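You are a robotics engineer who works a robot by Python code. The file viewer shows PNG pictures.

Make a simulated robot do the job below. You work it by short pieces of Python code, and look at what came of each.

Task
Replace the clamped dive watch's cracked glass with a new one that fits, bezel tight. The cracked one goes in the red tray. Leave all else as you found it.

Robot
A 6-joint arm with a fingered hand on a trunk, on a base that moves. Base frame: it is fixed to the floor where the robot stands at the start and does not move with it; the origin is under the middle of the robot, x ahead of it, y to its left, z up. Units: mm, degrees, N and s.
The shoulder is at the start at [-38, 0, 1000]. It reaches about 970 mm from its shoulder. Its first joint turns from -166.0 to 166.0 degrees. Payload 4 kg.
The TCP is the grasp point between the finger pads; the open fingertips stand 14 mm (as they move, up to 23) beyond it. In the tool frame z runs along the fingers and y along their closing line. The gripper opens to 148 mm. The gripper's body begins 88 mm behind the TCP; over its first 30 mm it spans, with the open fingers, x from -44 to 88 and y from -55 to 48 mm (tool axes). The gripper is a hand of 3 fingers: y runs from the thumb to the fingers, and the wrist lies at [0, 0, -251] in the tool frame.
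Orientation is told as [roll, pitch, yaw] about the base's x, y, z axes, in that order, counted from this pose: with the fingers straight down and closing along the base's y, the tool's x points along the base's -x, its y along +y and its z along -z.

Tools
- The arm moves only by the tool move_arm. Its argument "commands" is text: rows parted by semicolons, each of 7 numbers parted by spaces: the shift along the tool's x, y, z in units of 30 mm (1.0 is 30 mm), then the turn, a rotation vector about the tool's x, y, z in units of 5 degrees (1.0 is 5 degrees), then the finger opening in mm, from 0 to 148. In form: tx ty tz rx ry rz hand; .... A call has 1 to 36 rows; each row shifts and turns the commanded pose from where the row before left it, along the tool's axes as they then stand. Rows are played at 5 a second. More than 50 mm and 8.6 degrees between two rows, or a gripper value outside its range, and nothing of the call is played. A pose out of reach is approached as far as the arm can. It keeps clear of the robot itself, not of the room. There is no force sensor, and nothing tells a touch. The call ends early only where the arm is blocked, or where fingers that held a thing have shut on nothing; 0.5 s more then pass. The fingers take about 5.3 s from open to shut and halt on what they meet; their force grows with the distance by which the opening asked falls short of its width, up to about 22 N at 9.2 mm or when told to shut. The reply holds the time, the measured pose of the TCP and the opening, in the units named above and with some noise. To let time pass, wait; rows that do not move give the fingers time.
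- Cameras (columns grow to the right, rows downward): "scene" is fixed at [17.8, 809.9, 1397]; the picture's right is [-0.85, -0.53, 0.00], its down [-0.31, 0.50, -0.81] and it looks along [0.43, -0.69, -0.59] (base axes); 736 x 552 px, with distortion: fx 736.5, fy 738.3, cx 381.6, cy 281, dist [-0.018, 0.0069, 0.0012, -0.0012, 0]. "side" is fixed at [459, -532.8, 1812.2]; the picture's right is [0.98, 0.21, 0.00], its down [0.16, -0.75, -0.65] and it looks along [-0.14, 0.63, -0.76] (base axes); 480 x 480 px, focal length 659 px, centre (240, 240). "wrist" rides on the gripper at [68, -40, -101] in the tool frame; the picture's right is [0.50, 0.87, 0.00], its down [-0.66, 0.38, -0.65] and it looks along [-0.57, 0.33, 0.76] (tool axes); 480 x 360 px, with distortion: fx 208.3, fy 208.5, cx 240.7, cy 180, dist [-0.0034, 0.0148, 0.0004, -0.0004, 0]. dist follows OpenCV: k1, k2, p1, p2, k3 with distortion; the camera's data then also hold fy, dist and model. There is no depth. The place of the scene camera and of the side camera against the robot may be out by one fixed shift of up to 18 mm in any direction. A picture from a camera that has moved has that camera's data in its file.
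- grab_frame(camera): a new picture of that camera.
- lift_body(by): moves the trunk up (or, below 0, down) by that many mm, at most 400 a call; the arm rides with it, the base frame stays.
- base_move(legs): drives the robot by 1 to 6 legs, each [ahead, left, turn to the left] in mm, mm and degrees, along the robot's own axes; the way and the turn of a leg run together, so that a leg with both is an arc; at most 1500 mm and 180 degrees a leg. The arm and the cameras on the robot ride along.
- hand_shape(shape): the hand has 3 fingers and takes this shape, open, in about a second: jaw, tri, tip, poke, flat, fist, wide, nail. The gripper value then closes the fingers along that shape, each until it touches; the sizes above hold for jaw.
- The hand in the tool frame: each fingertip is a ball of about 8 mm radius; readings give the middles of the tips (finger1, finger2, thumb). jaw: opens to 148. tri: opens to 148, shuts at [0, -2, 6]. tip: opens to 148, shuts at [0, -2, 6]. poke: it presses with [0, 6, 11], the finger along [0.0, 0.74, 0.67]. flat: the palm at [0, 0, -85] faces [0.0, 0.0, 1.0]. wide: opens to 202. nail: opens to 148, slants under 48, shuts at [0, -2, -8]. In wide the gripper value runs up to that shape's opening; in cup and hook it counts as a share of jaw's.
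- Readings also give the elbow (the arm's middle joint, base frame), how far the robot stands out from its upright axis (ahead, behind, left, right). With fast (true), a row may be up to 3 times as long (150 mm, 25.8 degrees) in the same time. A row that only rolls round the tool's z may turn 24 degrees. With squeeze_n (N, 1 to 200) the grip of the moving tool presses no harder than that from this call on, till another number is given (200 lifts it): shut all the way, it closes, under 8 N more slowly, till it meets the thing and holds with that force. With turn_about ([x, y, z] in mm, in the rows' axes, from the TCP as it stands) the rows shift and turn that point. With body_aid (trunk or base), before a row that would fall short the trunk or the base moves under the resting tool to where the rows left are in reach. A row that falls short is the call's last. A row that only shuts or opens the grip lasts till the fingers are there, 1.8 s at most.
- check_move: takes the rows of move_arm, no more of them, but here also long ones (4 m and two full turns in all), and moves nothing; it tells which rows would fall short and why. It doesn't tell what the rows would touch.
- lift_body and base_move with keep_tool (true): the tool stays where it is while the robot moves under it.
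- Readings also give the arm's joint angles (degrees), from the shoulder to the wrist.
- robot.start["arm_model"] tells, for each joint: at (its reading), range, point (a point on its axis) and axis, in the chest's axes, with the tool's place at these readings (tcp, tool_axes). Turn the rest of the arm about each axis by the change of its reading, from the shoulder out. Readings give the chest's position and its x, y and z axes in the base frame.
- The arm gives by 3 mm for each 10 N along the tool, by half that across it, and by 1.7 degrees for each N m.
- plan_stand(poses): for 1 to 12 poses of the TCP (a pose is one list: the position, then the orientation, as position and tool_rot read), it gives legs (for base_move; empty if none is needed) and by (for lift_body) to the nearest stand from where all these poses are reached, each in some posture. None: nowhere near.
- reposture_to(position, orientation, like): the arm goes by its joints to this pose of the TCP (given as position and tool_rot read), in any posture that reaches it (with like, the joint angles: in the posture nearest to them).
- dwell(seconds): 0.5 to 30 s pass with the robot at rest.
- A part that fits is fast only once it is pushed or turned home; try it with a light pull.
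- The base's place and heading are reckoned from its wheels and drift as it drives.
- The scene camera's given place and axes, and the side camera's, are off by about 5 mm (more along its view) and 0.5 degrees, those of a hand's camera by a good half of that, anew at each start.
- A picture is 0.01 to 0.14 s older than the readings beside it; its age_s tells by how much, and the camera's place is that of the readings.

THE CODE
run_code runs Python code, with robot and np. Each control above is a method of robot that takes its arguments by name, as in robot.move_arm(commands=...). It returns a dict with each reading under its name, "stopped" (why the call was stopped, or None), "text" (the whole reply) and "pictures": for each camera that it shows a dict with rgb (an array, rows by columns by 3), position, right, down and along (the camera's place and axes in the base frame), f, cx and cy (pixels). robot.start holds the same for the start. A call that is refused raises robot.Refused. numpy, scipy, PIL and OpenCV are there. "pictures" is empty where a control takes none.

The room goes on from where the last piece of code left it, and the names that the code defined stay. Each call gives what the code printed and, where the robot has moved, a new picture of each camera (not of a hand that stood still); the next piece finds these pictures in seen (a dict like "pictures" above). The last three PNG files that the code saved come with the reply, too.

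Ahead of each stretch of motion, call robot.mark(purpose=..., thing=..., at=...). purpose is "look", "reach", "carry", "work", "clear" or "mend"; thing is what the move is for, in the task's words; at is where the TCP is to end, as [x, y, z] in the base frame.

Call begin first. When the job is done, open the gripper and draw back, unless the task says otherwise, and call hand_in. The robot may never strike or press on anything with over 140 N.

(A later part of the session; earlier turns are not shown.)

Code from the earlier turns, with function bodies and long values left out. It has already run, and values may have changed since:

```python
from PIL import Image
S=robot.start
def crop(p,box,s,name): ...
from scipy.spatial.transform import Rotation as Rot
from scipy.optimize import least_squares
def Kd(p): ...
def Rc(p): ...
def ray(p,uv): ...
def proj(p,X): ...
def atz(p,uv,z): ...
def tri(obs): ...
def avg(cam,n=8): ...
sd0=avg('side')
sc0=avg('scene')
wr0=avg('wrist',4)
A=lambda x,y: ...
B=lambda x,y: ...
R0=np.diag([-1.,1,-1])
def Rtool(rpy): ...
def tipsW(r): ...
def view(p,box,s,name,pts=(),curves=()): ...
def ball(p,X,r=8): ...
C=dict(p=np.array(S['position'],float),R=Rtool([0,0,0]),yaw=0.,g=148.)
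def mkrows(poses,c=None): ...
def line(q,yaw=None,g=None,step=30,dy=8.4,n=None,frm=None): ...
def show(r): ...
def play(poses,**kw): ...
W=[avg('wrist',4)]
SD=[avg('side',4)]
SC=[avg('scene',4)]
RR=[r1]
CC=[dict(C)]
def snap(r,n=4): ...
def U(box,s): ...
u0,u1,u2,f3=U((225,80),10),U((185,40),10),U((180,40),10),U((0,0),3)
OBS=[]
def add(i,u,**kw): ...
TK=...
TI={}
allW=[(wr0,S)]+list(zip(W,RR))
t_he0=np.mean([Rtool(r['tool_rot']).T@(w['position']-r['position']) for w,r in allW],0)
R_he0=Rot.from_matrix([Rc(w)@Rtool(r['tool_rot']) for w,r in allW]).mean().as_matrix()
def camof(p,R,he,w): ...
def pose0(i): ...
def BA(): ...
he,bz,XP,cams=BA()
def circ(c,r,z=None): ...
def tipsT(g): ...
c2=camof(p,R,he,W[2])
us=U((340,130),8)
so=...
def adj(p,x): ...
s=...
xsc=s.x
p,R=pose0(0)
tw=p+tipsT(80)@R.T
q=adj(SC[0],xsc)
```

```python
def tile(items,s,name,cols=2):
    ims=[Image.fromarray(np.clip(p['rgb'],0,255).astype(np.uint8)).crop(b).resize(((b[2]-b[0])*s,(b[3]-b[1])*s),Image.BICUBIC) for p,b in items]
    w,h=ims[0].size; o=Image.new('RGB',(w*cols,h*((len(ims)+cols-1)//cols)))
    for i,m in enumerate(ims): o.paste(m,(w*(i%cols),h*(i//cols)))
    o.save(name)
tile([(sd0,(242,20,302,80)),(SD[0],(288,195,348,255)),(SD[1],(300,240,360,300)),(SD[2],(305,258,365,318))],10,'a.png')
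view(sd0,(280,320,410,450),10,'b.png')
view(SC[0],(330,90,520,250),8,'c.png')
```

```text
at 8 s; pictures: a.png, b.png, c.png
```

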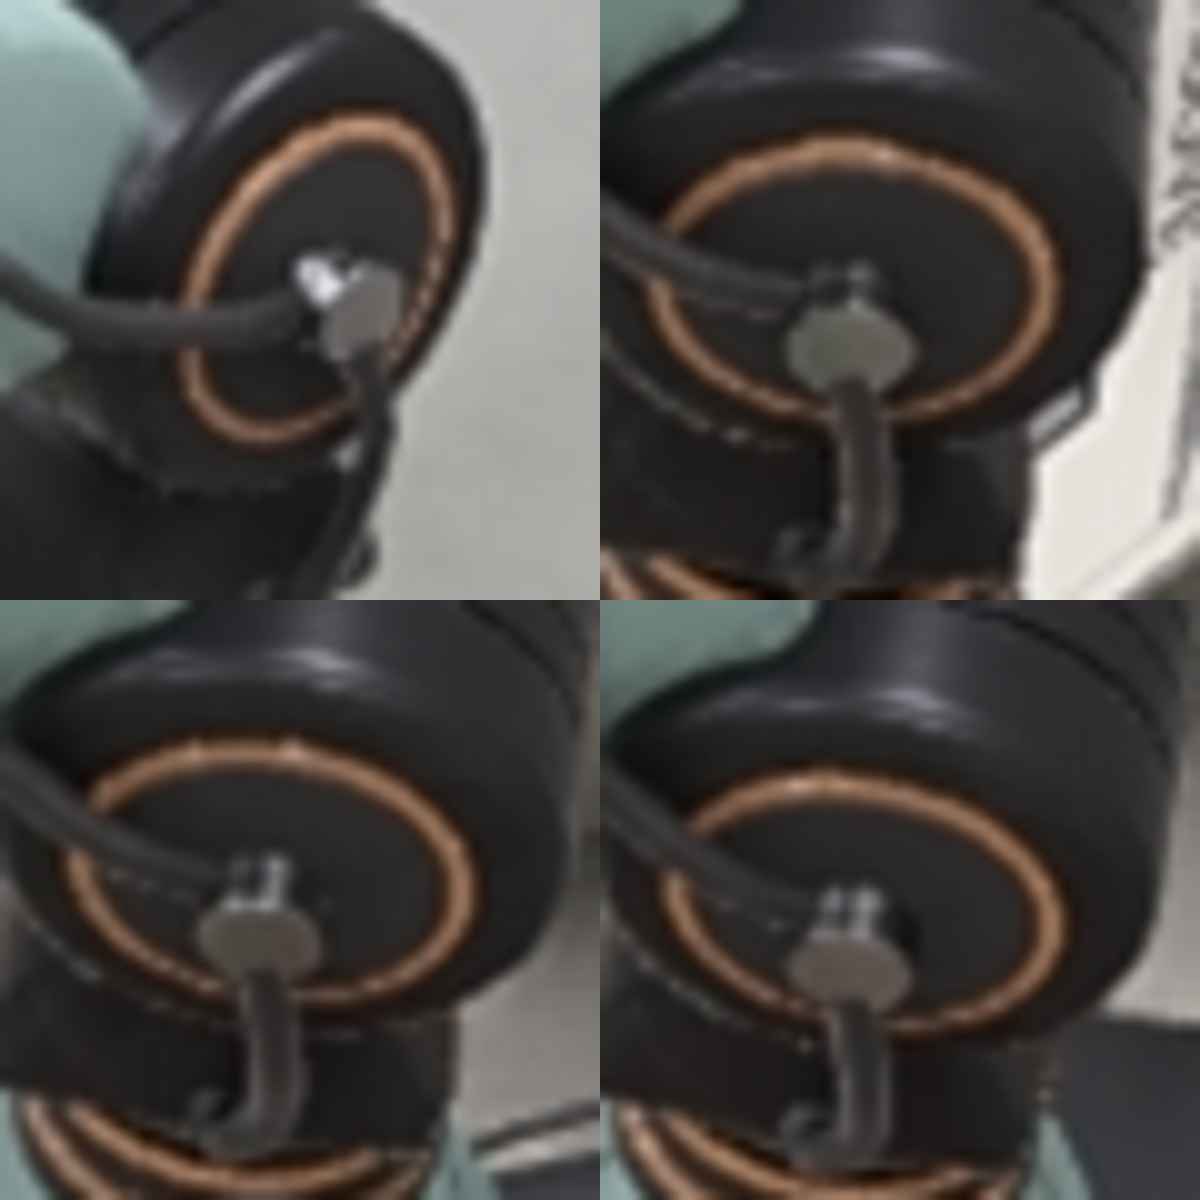

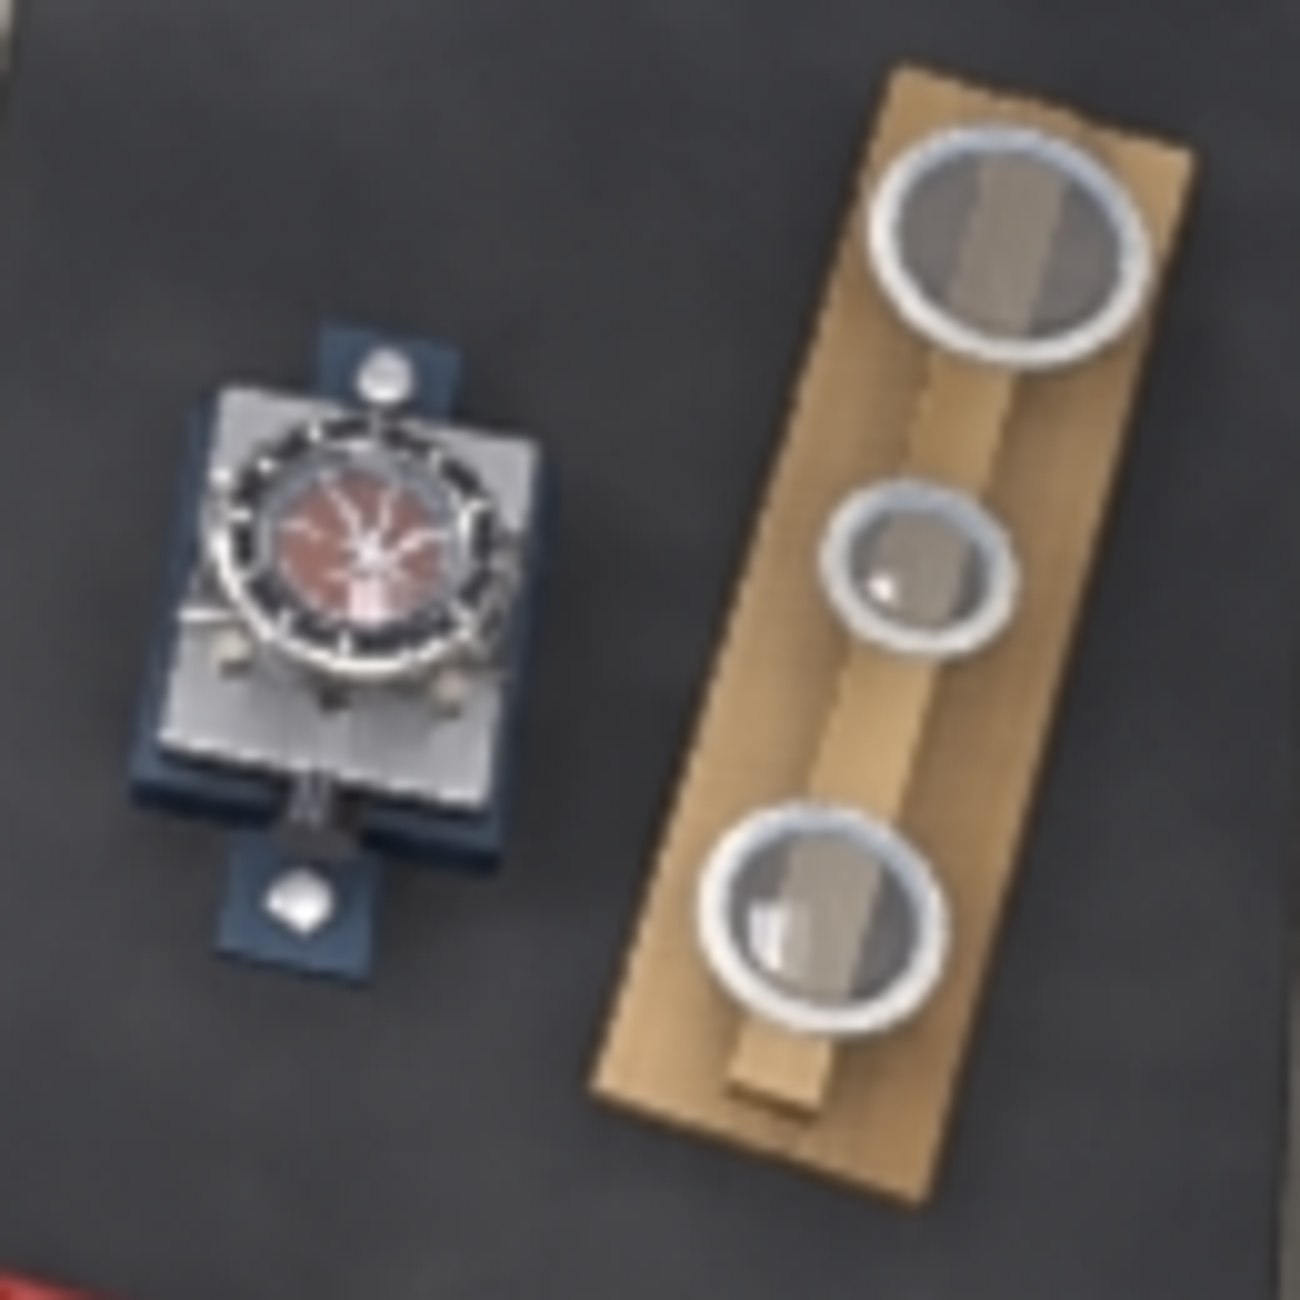

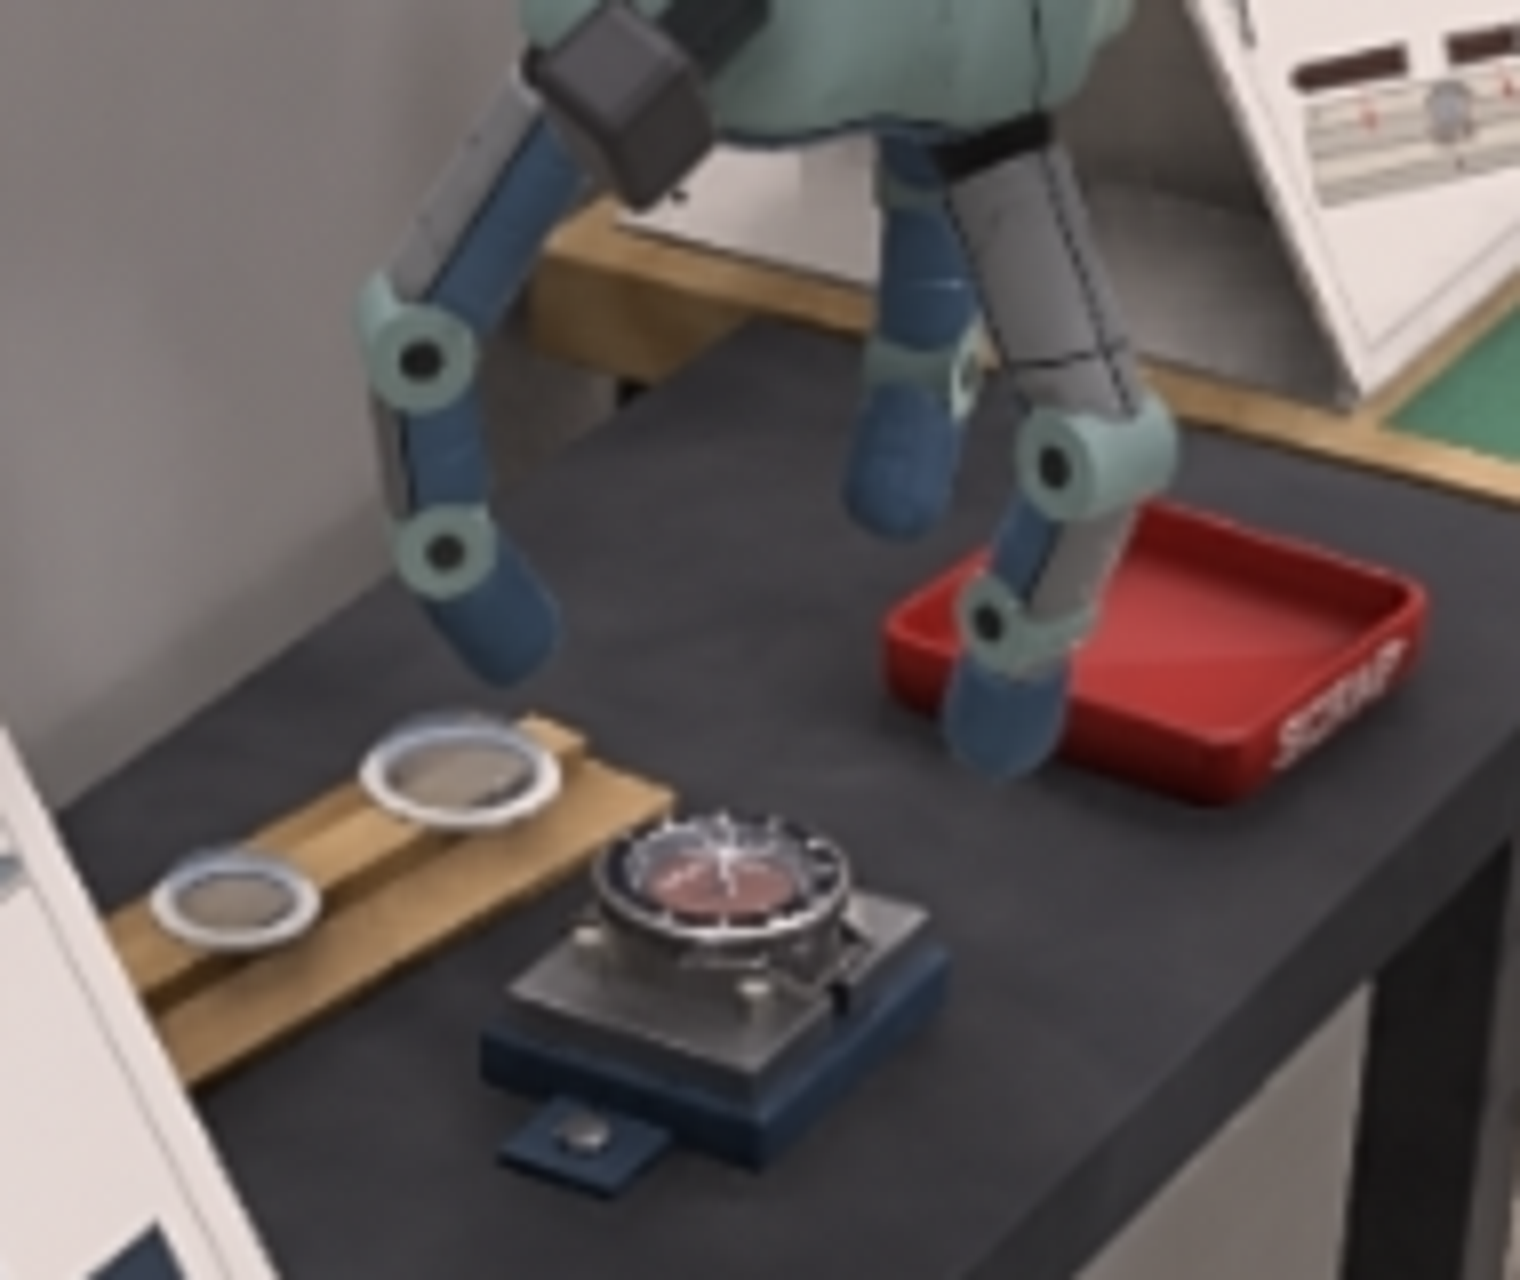

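```python
ub=U((280,320),10); uc=U((330,90),8); u5=U((300,120),5)
FO=[('sd',k,ub(*v)) for k,v in dict(boltP=(385,375),pmp=(222,386),ppp=(541,440),pmm=(158,742),ppm=(485,808),crack=(368,551),pinpm=(446,688),bmm=(588,1090),bpm=(924,1204),bpp=(1198,148)).items()]
FO+=[('sc',k,uc(*v)) for k,v in dict(boltP=(583,1132),ppp=(508,990),pmp=(755,1071),pmm=(929,913),crack=(724,856),pinpp=(587,936),bmm=(676,793),emp=(607,1187),epp=(498,1152)).items()]
FC=[]
def fc(i,cam,u,f,m,d): FC.append((i,cam,f,0,u(*m)));FC.append((i,cam,f,1,u(*d)))
fc(0,'w',f3,2,(205,454),(438,376));fc(0,'w',f3,0,(1218,456),(1048,344));fc(0,'sc',uc,0,(421,360),(445,552));fc(0,'sc',uc,2,(1054,466),(988,621))
fc(2,'w',f3,2,(232,456),(462,386));fc(2,'w',f3,0,(1192,457),(1019,355));fc(2,'sc',us,2,(289,173),(367,340));fc(2,'sc',us,0,(938,113),(902,291))
fc(-1,'w',f3,2,(197,454),(241,287));fc(-1,'w',f3,0,(1253,453),(1197,289));fc(-1,'sc',u5,1,(212,428),(157,575));fc(-1,'sc',u5,0,(731,597),(762,788))
J6={-1:(U((242,20),10)(317,281),U((242,20),10)(360,312)),0:(U((288,195),10)(250,283),U((288,195),10)(252,350)),1:(U((300,240),10)(268,274),U((300,240),10)(260,342)),2:(U((305,258),10)(262,305),U((305,258),10)(250,370))}
FA=np.radians([30,150,270])
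def BA2(useJ=True):
    names=sorted({k for _,k,_ in OBS}); vs=[-1]+sorted({i for i,_,_ in OBS}); P0={i:pose0(i) for i in vs[1:]}
    P0[-1]=((np.array(S['position'])+wr0['position']-R0@t_he0)/2,R0); RD={i:RR[i] for i in vs[1:]};RD[-1]=S
    x0=np.r_[he,bz,xsc,xsc,40,50,10,9,np.tile([60,-40,55,-10],3),np.zeros(6*len(vs)),np.ravel([XP[n] if n in XP else tri([(W[i],u) for i,k,u in OBS if k==n])[0] for n in names])]
    def un(x):
        d=x[39:39+6*len(vs)].reshape(-1,6);X=dict(zip(names,x[39+6*len(vs):].reshape(-1,3)))
        ps={i:(P0[i][0]+e[:3],Rot.from_rotvec(e[3:],degrees=True).as_matrix()@P0[i][1]) for i,e in zip(vs,d)}
        cams={i:camof(*ps[i],x[:6],wr0 if i<0 else W[i]) for i in vs}; cams['sc']=adj(sc0,x[11:17]);cams['sd']=adj(sd0,x[17:23])
        return x[:6],x[6:11],d,X,cams,ps
    def f(x):
        he,b,d,X,cams,ps=un(x)
        res=[he/[2,2,4,.35,.35,.35],(d/[.4,.4,.4,.1,.1,.1]).ravel(),x[11:23]/([8,8,8,.4,.4,.4]*2)]
        for i,k,u in OBS+FO: res.append((proj(cams[i],X[k])[0]-u)/(.5 if k[0] in 'be' or k[:3]=='pin' else .3))
        for i in TK:
            a=np.radians(TI[i]*30+b[4]);res.append(((proj(cams[i],b[:3]+b[3]*np.c_[np.cos(a),np.sin(a),0*a])-TK[i])/.25).ravel())
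        zs=np.array([X[k][2] for k in('ppp','ppm','pmp','pmm')]);res.append((zs-zs.mean())/.1)
        zs=np.array([X[k][2] for k in('bpp','bpm','bmm')]);res.append((zs-zs.mean())/.3)
        G=dict(zip((-1,0,2),x[27:39].reshape(3,2,2)))
        for i,cam,fi,j,u in FC:
            c=cams[i if cam=='w' else cam];p,R=ps[i];e=np.array([np.cos(FA[fi]),np.sin(FA[fi]),0]);n=R@np.array([-e[1],e[0],0])
            Xc=p+R@(e*G[i][j,0]+[0,0,G[i][j,1]]);Xc=Xc+n*np.sign(n@(c['position']-Xc))*x[25+j]
            res.append((proj(c,Xc)[0]-u)/(.6 if cam=='w' else .3))
        if useJ:
          for i,uu in J6.items():
            p,R=ps[i];wp=p+R@[0,0,-250.8];a=np.cross(wp-RD[i]['elbow'],[0,0,1]);a/=np.linalg.norm(a)
            if i==-1: a=-np.array(S['chest axes']).T@np.array(S['arm_model']['axis'][5]) if 0 else a
            for j in(0,1): res.append((proj(cams['sd'],wp+a*x[23+j])[0]-uu[j])/.4)
        else: res.append(x[23:25]-40)
        return np.concatenate(res)
    s=least_squares(f,x0,loss='soft_l1'); sg=np.sqrt(np.diag(np.linalg.inv(s.jac.T@s.jac)))
    h,b,d,X,cams,ps=un(s.x); print('rms',np.sqrt(np.mean(s.fun**2)),'he',h,sg[:6],'bezel',b,sg[6:11]);print(d);print(s.x[11:27],s.x[27:39].reshape(3,4));print(s.fun[-16:])
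    for k in X: print(k,X[k],end='; ')
    return h,b,X,cams,s.x
o=BA2(False); o=BA2(True)
```

```text
rms 2.451179582954773 he [ 0.07  0.93  3.66  0.08 -0.15 -0.12] [0.35 2.02 2.34 0.16 0.13 0.07] bezel [463.01  -7.15 873.14  19.49  -0.04] [0.37 0.29 3.25 0.13 0.16]
[[ 0.   -0.    0.02 -0.01  0.   -0.01]
 [ 0.02 -0.12 -0.07 -0.05  0.02  0.01]
 [ 0.27  0.03  0.19 -0.01 -0.02 -0.  ]
 [-0.29  0.08 -0.13 -0.01 -0.03 -0.01]]
[-8.78  4.94  3.68 -0.12  0.09  0.02 -0.4   0.36 -4.4   0.08  0.23  0.08
 40.   40.    8.8   8.28] [[ 66.96 -44.62  78.76 -12.46]
 [ 65.06 -43.35  55.76 -10.09]
 [ 63.66 -42.54  50.63 -11.47]]
[ 0.61  0.12 -1.65  0.28  0.28 -0.68  0.56  0.14 -0.79  0.13  0.65  0.31
 -0.49 -0.61  0.    0.  ]
bmm [512.26 -76.73 841.9 ]; boltP [463.07  41.   842.46]; bpm [563.59 -83.93 841.91]; bpp [592.36 114.52 841.94]; crack [464.74 -10.89 874.34]; emp [451.53  50.74 839.98]; epp [474.61  50.4  839.64]; pinpm [480.64 -24.72 861.87]; pinpp [480.58  10.48 861.64]; pmm [437.15 -40.02 855.7 ]; pmp [437.01  25.57 855.71]; ppm [489.01 -40.19 855.67]; ppp [488.8   25.44 855.71]; rms 2.4312136295553834 he [ 0.08  2.24  1.47  0.08 -0.15 -0.12] [0.34 1.92 1.97 0.16 0.12 0.07] bezel [463.13  -7.16 874.99  19.59  -0.05] [0.34 0.29 3.1  0.11 0.16]
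[[ 0.02 -0.03 -0.08  0.    0.01 -0.01]
 [-0.09 -0.14 -0.04 -0.01 -0.03  0.02]
 [ 0.34  0.08  0.25 -0.02  0.05 -0.01]
 [-0.18  0.1  -0.12 -0.05 -0.01 -0.02]]
[-10.1    7.14   7.78  -0.08   0.1    0.01  -5.9   -3.3    2.88   0.11
  -0.04   0.19  35.93  46.3    8.91   8.38] [[ 67.3  -46.9   79.16 -14.57]
 [ 65.39 -45.65  55.9  -12.2 ]
 [ 63.84 -44.69  50.79 -13.47]]
[-0.29 -0.54  0.22  0.19  1.42  0.27 -0.22 -0.52 -0.04  0.17 -0.78 -0.36
 -0.14  0.04 -0.27  0.4 ]
bmm [512.59 -77.09 843.53]; boltP [463.19  41.2  844.22]; bpm [564.15 -84.3  843.54]; bpp [593.16 115.06 843.59]; crack [464.85 -10.92 876.16]; emp [451.6   50.98 841.74]; epp [474.78  50.63 841.38]; pinpm [480.83 -24.82 863.63]; pinpp [480.78  10.55 863.43]; pmm [437.12 -40.19 857.46]; pmp [436.99  25.7  857.48]; ppm [489.24 -40.37 857.44]; ppp [489.04  25.57 857.48];
at 8 s; pictures: none, as the robot has not moved
```

```python
h,b,X,cams,x=o
for i,cam,fi,j,u in FC:
    p,R=(np.array(S['position']),R0) if i<0 else pose0(i)
    c=cams[i if cam=='w' else cam];e=np.array([np.cos(FA[fi]),np.sin(FA[fi]),0]);n=R@np.array([-e[1],e[0],0])
    oo,rr=ray(c,u); sg=np.sign(n@(oo-p)); t=(sg*x[25+j]-n@(oo-p))/(n@rr); Y=R.T@(oo+t*rr-p); print(i,cam,fi,j,round(Y@e,1),round(Y[2],1))
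p,R=pose0(2); tw=p+tipsT(70)@R.T; c2=cams[2]
view(c2,(130,90,370,250),6,'a.png',tw,[ball(c2,t) for t in tw]+[circ(b,23.3,874),circ(b,23.3,867)])
p,R=pose0(0); tw=p+tipsT(80)@R.T; q=dict(cams['sc'],rgb=SC[0]['rgb'])
view(q,(370,130,480,245),12,'b.png',tw,[ball(q,t) for t in tw])
p,R=pose0(1); tw=p+tipsT(74)@R.T; q=dict(cams['sc'],rgb=255*(SC[1]['rgb']/255)**.7)
view(q,(360,130,480,245),12,'c.png',tw,[ball(q,t) for t in tw])
```

```text
0 w 2 0 66.3 -46.3
0 w 2 1 53.5 -14.6
0 w 0 0 64.9 -45.6
0 w 0 1 60.8 -11.6
0 sc 0 0 64.5 -45.1
0 sc 0 1 60.5 -11.2
0 sc 2 0 66.7 -46.3
0 sc 2 1 53.8 -14.8
2 w 2 0 64.3 -45.1
2 w 2 1 49.9 -14.2
2 w 0 0 63.1 -44.6
2 w 0 1 56.9 -11.2
2 sc 2 0 64.4 -44.7
2 sc 2 1 50.1 -13.8
2 sc 0 0 63.2 -44.1
2 sc 0 1 56.9 -10.6
-1 w 2 0 67.5 -46.1
-1 w 2 1 80.1 -13.6
-1 w 0 0 68.5 -46.9
-1 w 0 1 80.1 -14.4
-1 sc 1 0 66.6 -47.2
-1 sc 1 1 78.1 -14.8
-1 sc 0 0 68.6 -47.9
-1 sc 0 1 81.0 -15.7
at 8 s; pictures: a.png, b.png, c.png
```

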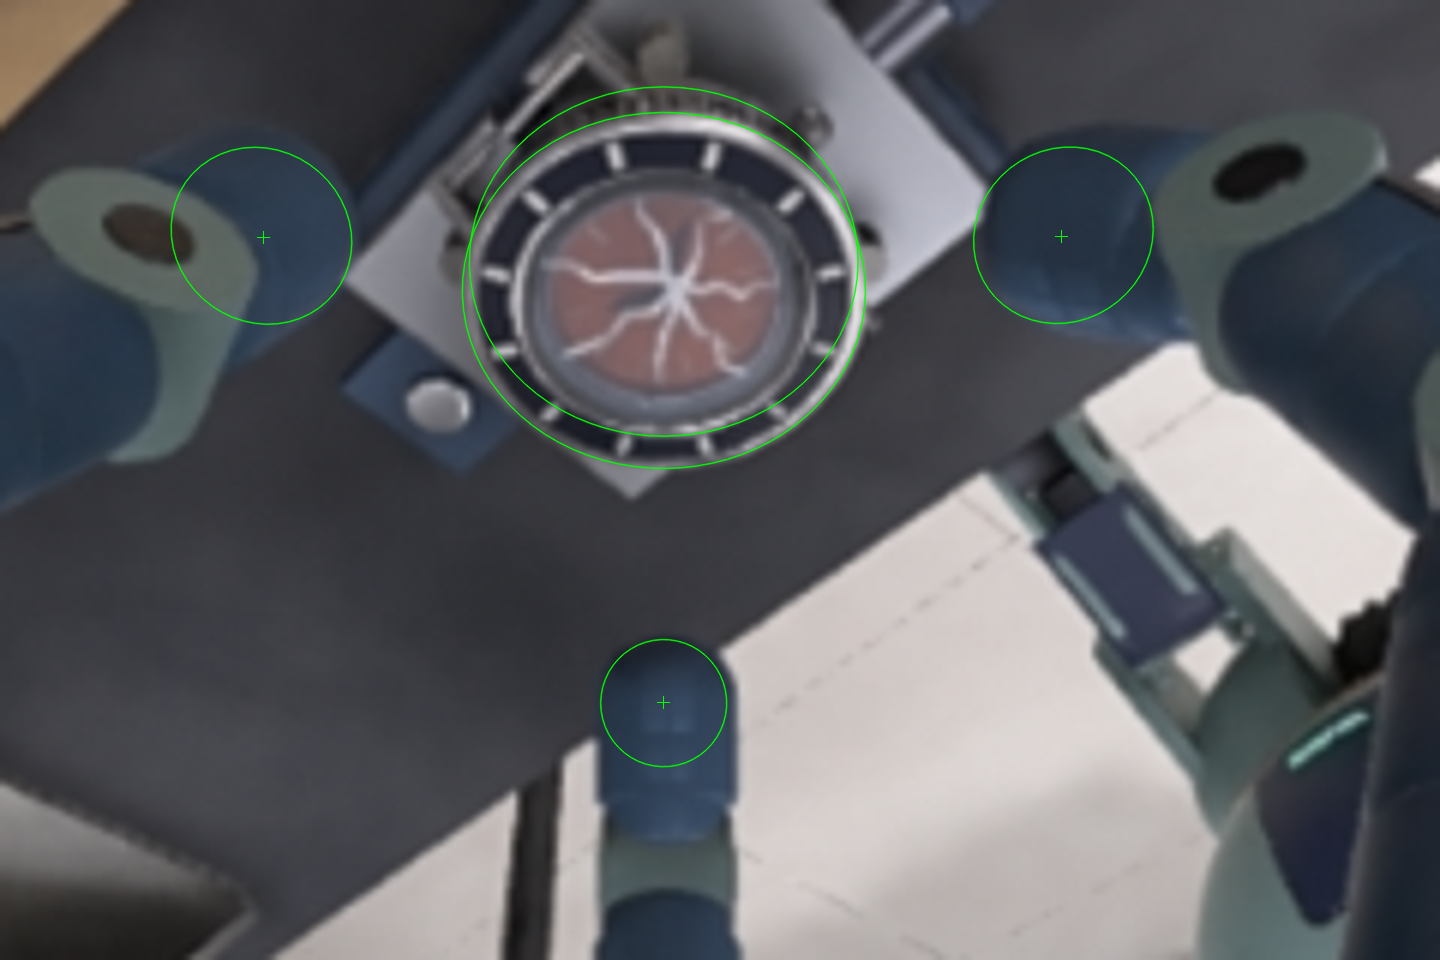

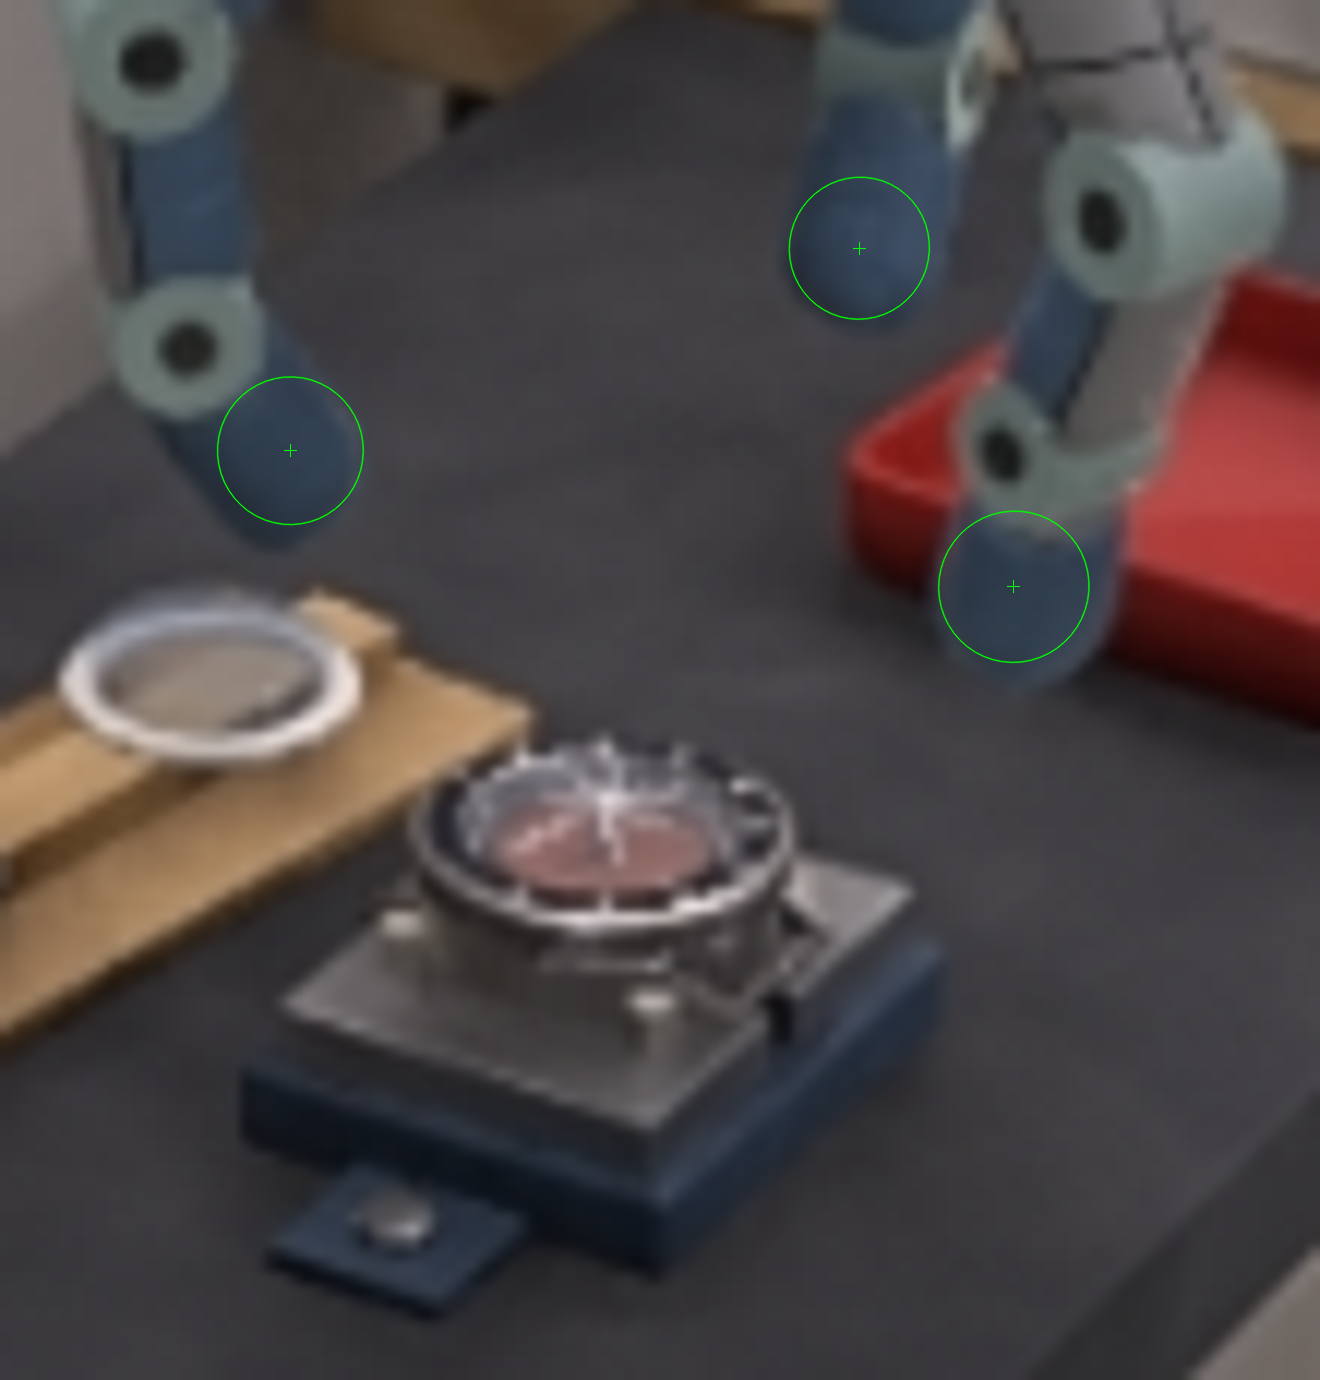

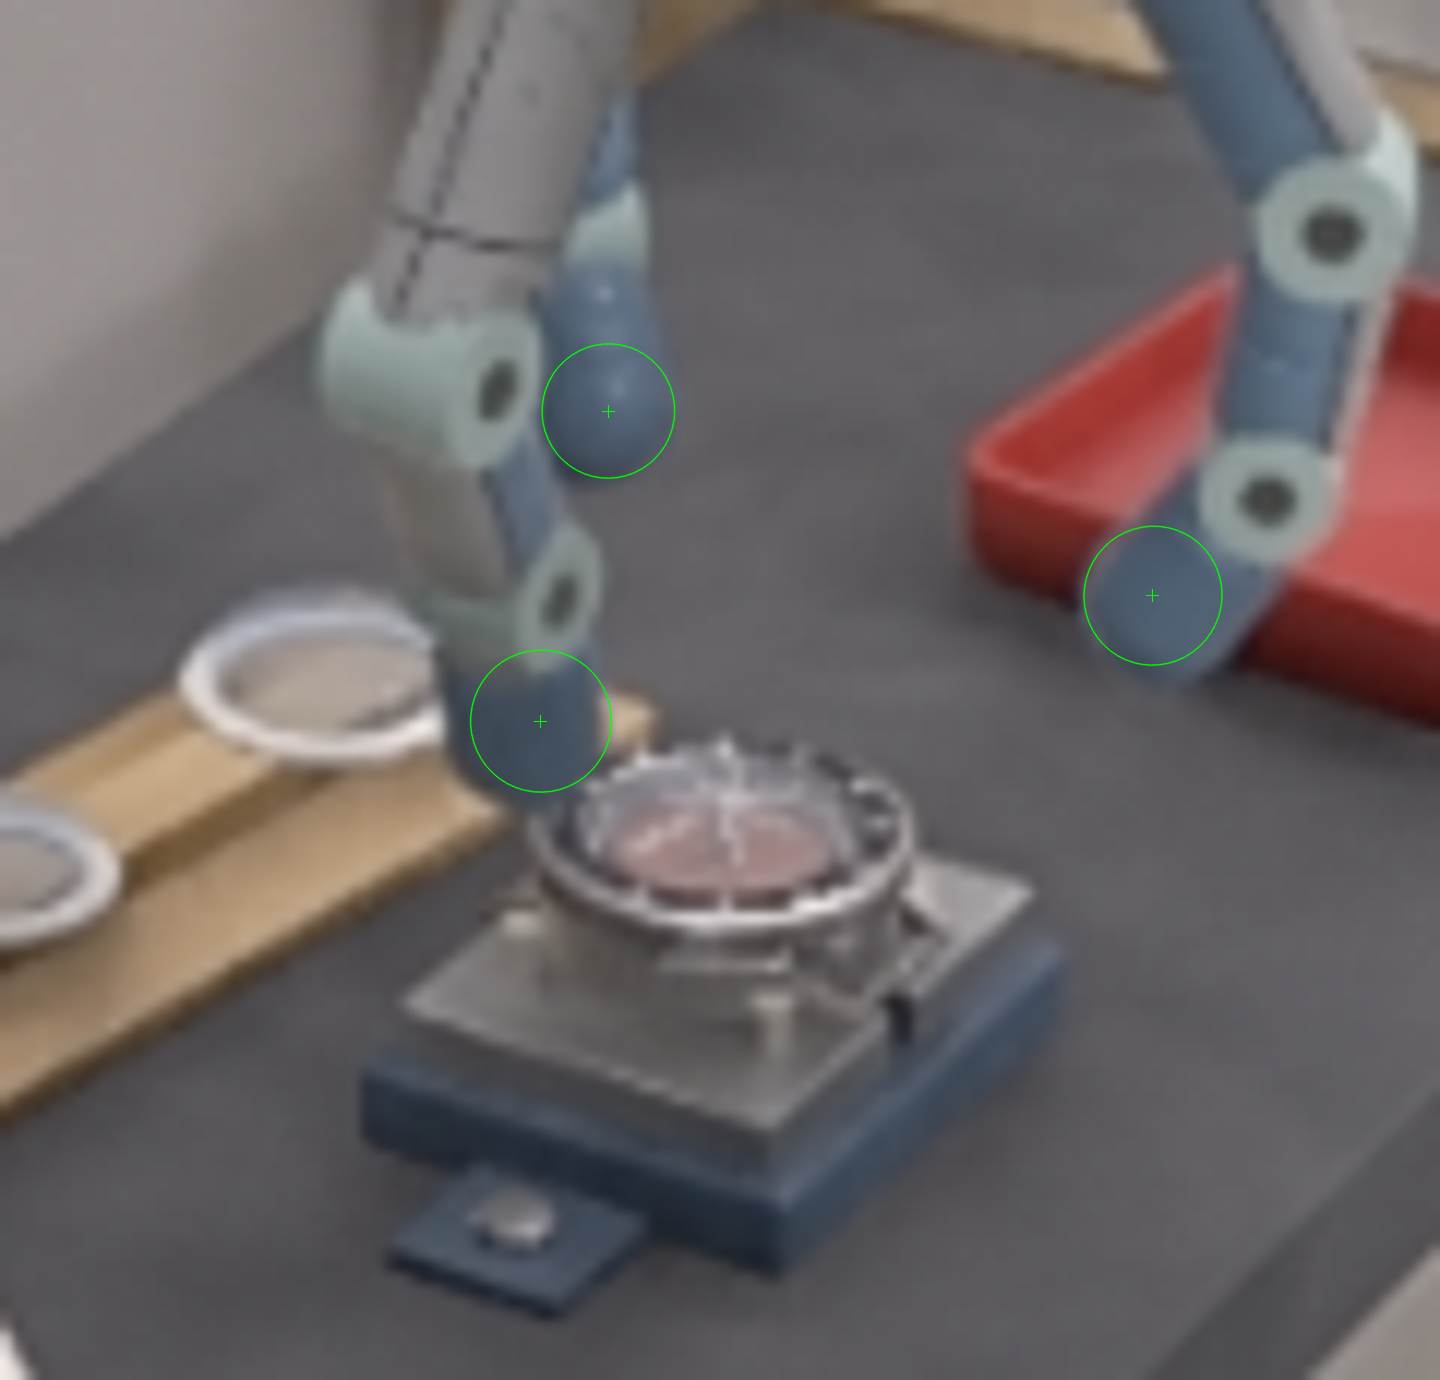

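```python
he,bz,XP,cams,xall=o; xsc=xall[11:17]; xsd=xall[17:23]
print(pose0(2)[0])
robot.mark(purpose='reach',thing='bezel of the dive watch',at=[463.1,-7.2,880])
r=play(line([464.0,-6.5,879.5],-255,58,step=7)); snap(r)
from scipy.ndimage import map_coordinates,gaussian_filter
from scipy.optimize import minimize
def tcam(w): return camof(np.zeros(3),np.eye(3),he,w)   # camera in tool frame
def wcam(i): return camof(*pose0(i),he,W[i])
def sccam(i): return adj(SC[i],xsc)
def sdcam(i): return adj(SD[i],xsd)
def ticks(c,cen,ph,rad=19.59,win=1.6):
    g=gaussian_filter(c['rgb'].mean(2),.5); out=[];ids=[]
    for k in range(12):
        a=np.radians(30*k+ph+np.linspace(-12,12,97)); uv=proj(c,np.array(cen)+rad*np.c_[np.cos(a),np.sin(a),0*a])
        v=map_coordinates(g,[uv[:,1],uv[:,0]],order=3); out.append(uv[np.argmax(v)])
    return np.array(out)
c=wcam(3);p,R=pose0(3);tw=p+tipsT(58)@R.T;print(p)
a=np.radians(np.arange(12)*30)
view(c,(170,100,310,230),10,'a.png',bz[:3]+19.59*np.c_[np.cos(a),np.sin(a),0*a],[ball(c,t) for t in tw])
c=sccam(3);view(c,(360,150,480,250),10,'b.png',[],[ball(c,t) for t in tw])
```

```text
[462.06  -5.87 900.8 ]
stopped None | clock 8.7 | position [463.9, -6.6, 880.3] | tool_rot [0.2, -0.1, 104.9] | grip_width 57.5 | fingertips [[31.4, 18.1, 6.2], [-30.8, 17.9, 6.1], [0.1, -35.1, 6.1]] | joint angles [0.8, 16.1, 0.0, 100.7, 0.2, 52.0, 164.2] | cmd [464.   -6.5 879.5] -255.0 58
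snap 3
[463.01  -6.65 881.33]
at 9 s; pictures: scene, wrist, side, a.png, b.png
```

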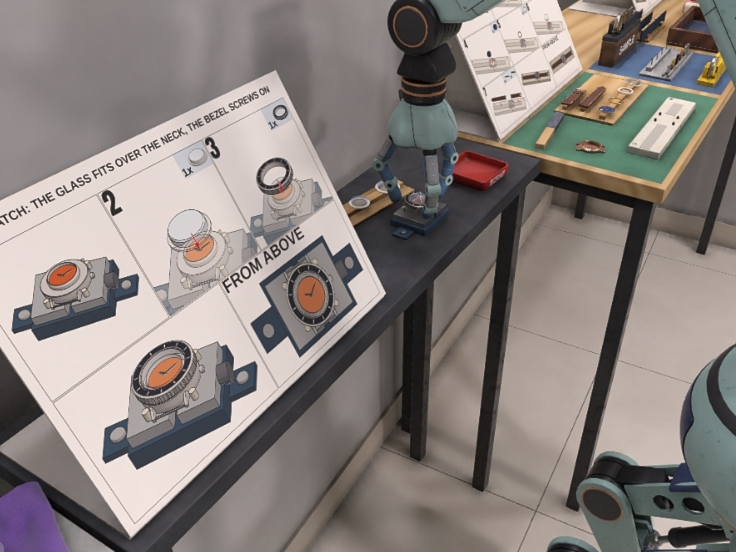

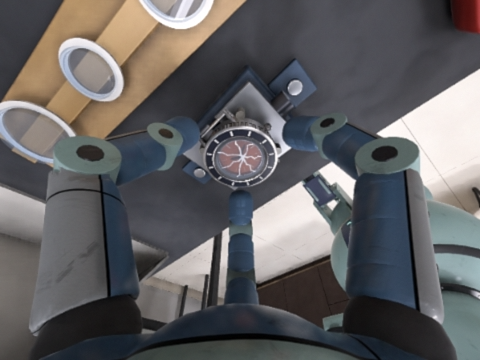

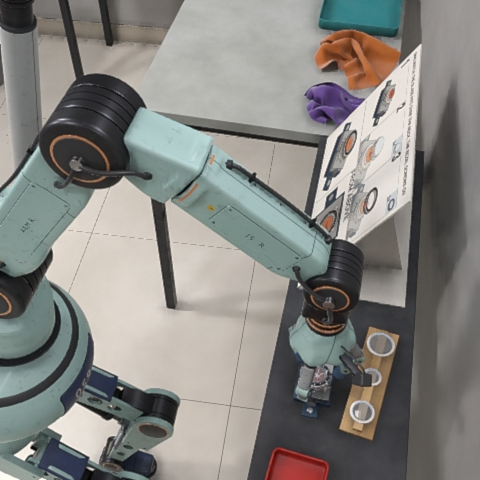

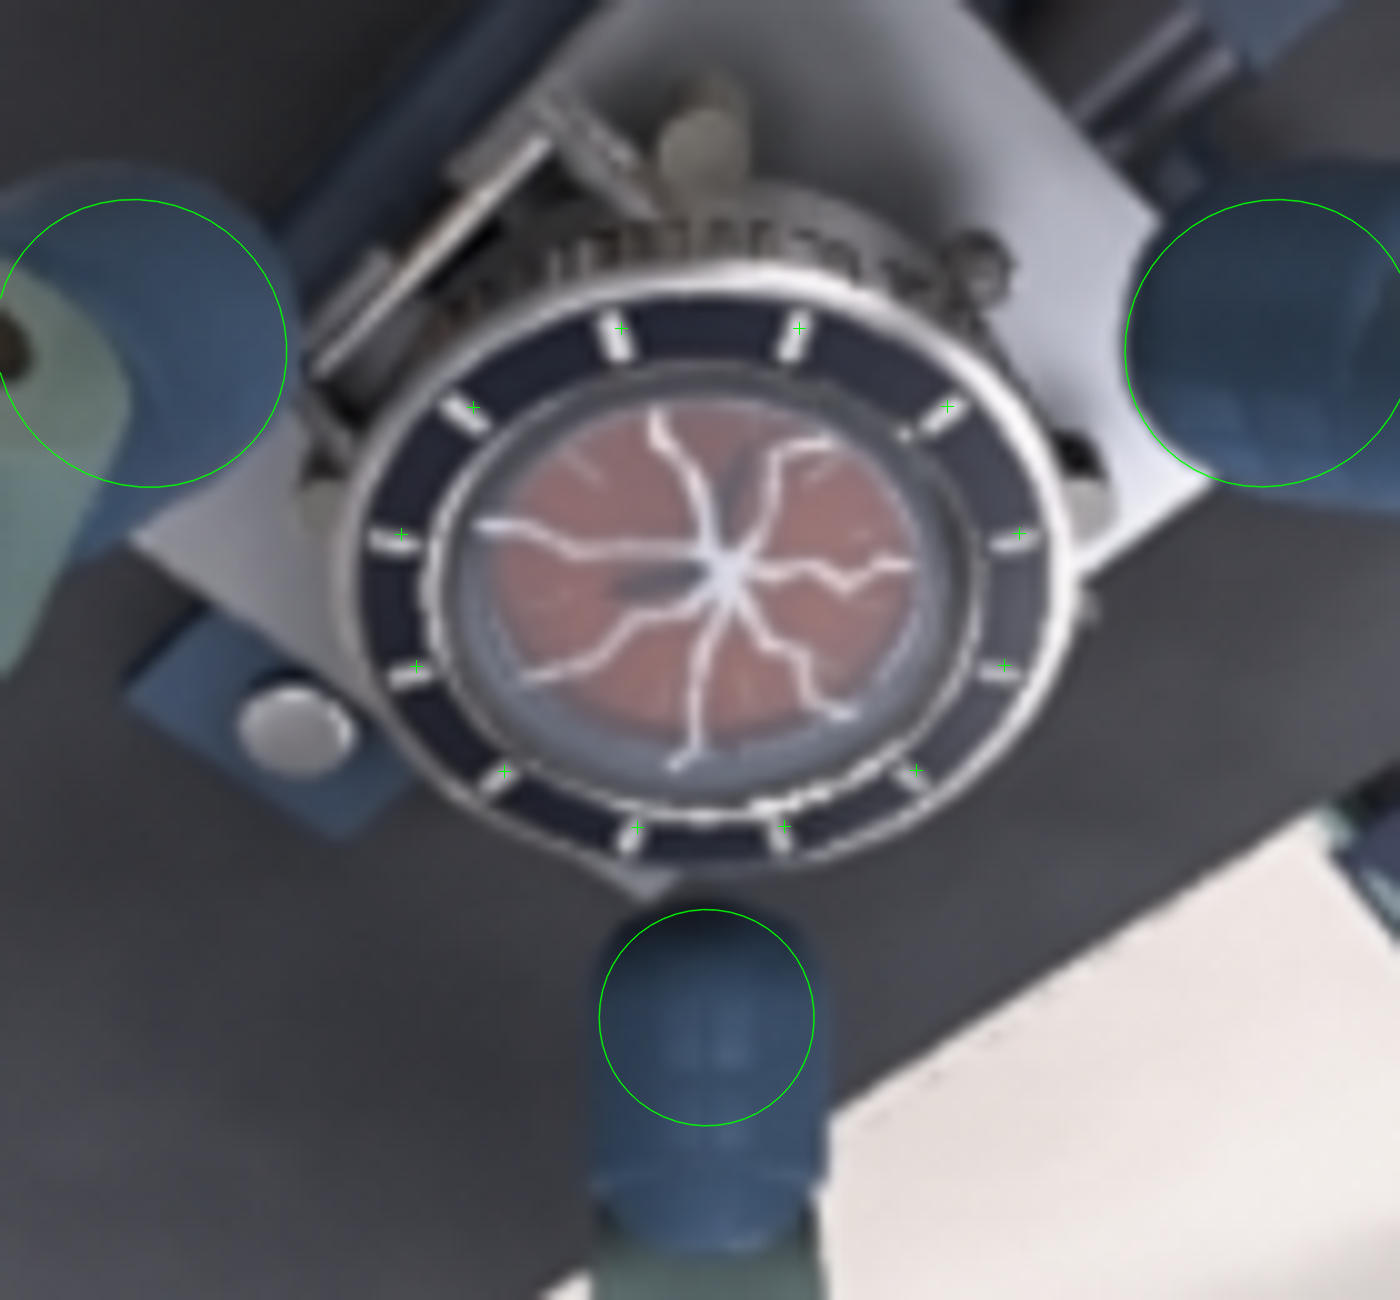

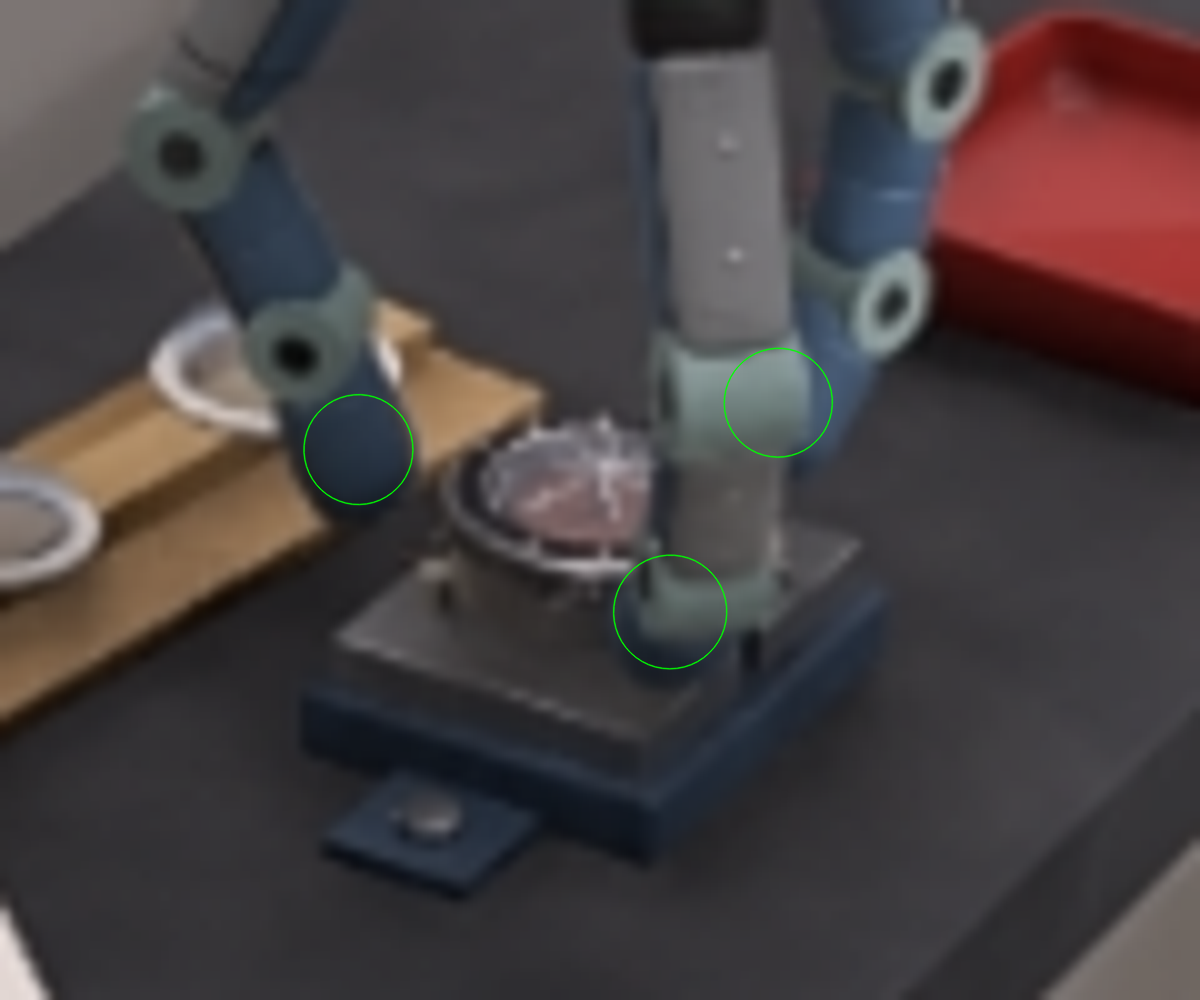

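```python
from scipy.ndimage import median_filter
def ringpts(x,r,a):
    a=np.radians(a+x[3]); L=np.stack([r*np.cos(a),r*np.sin(a),0*a*r],-1)
    return x[:3]+L.reshape(-1,3)@Rot.from_rotvec([x[4],x[5],0],degrees=True).as_matrix().T
def bezfit(c,x0,tilt=.3,rad=19.59,verbose=False):
    x=np.r_[x0[:3],0,0,0].astype(float) if len(x0)==3 else np.array(x0,float)
    g=c['rgb'].mean(2); rr,aa=np.meshgrid(np.arange(17.2,22.01,.2),np.arange(0,360,.5),indexing='ij')
    for it in range(6):
        uv=proj(c,ringpts(x,rr,aa)); I=map_coordinates(g,[uv[:,1],uv[:,0]],order=3).reshape(rr.shape)
        D=np.clip(I-median_filter(I,(1,41),mode='wrap')-12,0,None)
        if it==0:
            pr=D[8:17].mean(0).reshape(12,60).mean(0); k=np.argmax(gaussian_filter(pr,2,mode='wrap')); x[3]+=(k*.5+15)%30-15; continue
        pts=[];ids=[]
        for k in range(12):
            idx=np.arange(60*k-12,60*k+13); d=D[:,idx%720]; 
            if d[8:17].max()<25: continue
            j=np.argmax(gaussian_filter(d[6:19].sum(0),1)); idx=np.arange(-7,8)+idx[j]; d=D[:,idx%720]
            pts.append(proj(c,ringpts(x,np.array([(d.sum(1)@rr[:,0])/d.sum()]),np.array([d.sum(0)@idx*.5/d.sum()])))[0]); ids.append(k*30.)
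        ids=np.array(ids)
        s=least_squares(lambda y:np.r_[((proj(c,ringpts(y,rad+0*ids,ids))-pts)/.15).ravel(),y[4:]/tilt],x,loss='soft_l1'); x=s.x
    if verbose: print('n',len(ids),'rms px',np.sqrt(np.mean(s.fun[:-2]**2))*.15)
    return x
for i in (1,2,3):
    x=bezfit(wcam(i),bz[:3],verbose=True); print(x,'rel',x[:3]-pose0(i)[0],'pose-cmd',bz[:3]-(x[:3]-pose0(i)[0])-CC[i]['p'])
```

```text
n 12 rms px 0.06840758810398263
[462.69  -7.39 874.26  -0.03   0.07  -0.09] rel [ 11.85 -13.97 -50.44] pose-cmd [-0.73 -1.19  0.43]
n 12 rms px 0.05527045446921961
[463.17  -7.11 874.7   -0.06   0.09  -0.06] rel [  1.11  -1.24 -26.1 ] pose-cmd [-0.98 -0.92  1.09]
n 12 rms px 0.07671676620799454
[463.21  -6.67 875.53  -0.1    0.11  -0.04] rel [ 0.2  -0.03 -5.8 ] pose-cmd [-1.07 -0.63  1.29]
at 9 s; pictures: none, as the robot has not moved
```

```python
r=play([(np.array([464.1,-6.5,878.0]),-255,52),(np.array([464.1,-6.5,878.0]),-255,34)]); snap(r,2)
def bez(i,x0=None):
    x=bezfit(wcam(i),bz[:3] if x0 is None else x0,tilt=3,verbose=True); p,R=pose0(i); print(i,'bezel',x,'rel',x[:3]-p,'tool',p); return x
bez(-1)
robot.mark(purpose='work',thing='bezel: unscrew',at=[463.1,-7.2,879.5])
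r=play(line(C['p']+[0,0,.15],-210,34,dy=9)); snap(r,2); bez(-1)
tile([(W[-2],(170,100,310,230)),(W[-1],(170,100,310,230))],6,'a.png')
```

```text
stopped None | clock 10.1 | position [462.8, -6.9, 878.0] | tool_rot [0.2, -0.2, 104.9] | grip_width 44.1 | fingertips [[24.4, 14.4, 4.9], [-24.0, 13.2, 4.5], [-0.1, -28.7, 4.6]] | joint angles [0.9, 16.3, 0.0, 100.7, 0.4, 51.9, 164.0] | cmd [464.1  -6.5 878. ] -255 34
snap 4
n 12 rms px 0.08033966320146012
-1 bezel [462.88  -7.04 874.53  -0.11  -0.02  -0.16] rel [-0.03 -0.07 -3.87] tool [462.92  -6.98 878.4 ]
stopped None | clock 11.8 | position [464.1, -3.0, 878.7] | tool_rot [0.0, -0.1, 149.6] | grip_width 41.5 | fingertips [[26.3, 16.2, 5.3], [-27.1, 0.0, 3.4], [-0.3, -25.2, 4.0]] | joint angles [0.6, 16.3, 0.0, 100.8, 0.4, 51.6, 119.7] | cmd [464.1   -6.5  878.15] -210.0 34
snap 5
n 12 rms px 0.053912843320842535
-1 bezel [463.75  -7.21 875.32 -14.11  -0.02  -0.2 ] rel [-0.43 -3.64 -3.06] tool [464.18  -3.57 878.39]
at 12 s; pictures: scene, wrist, side, a.png
```

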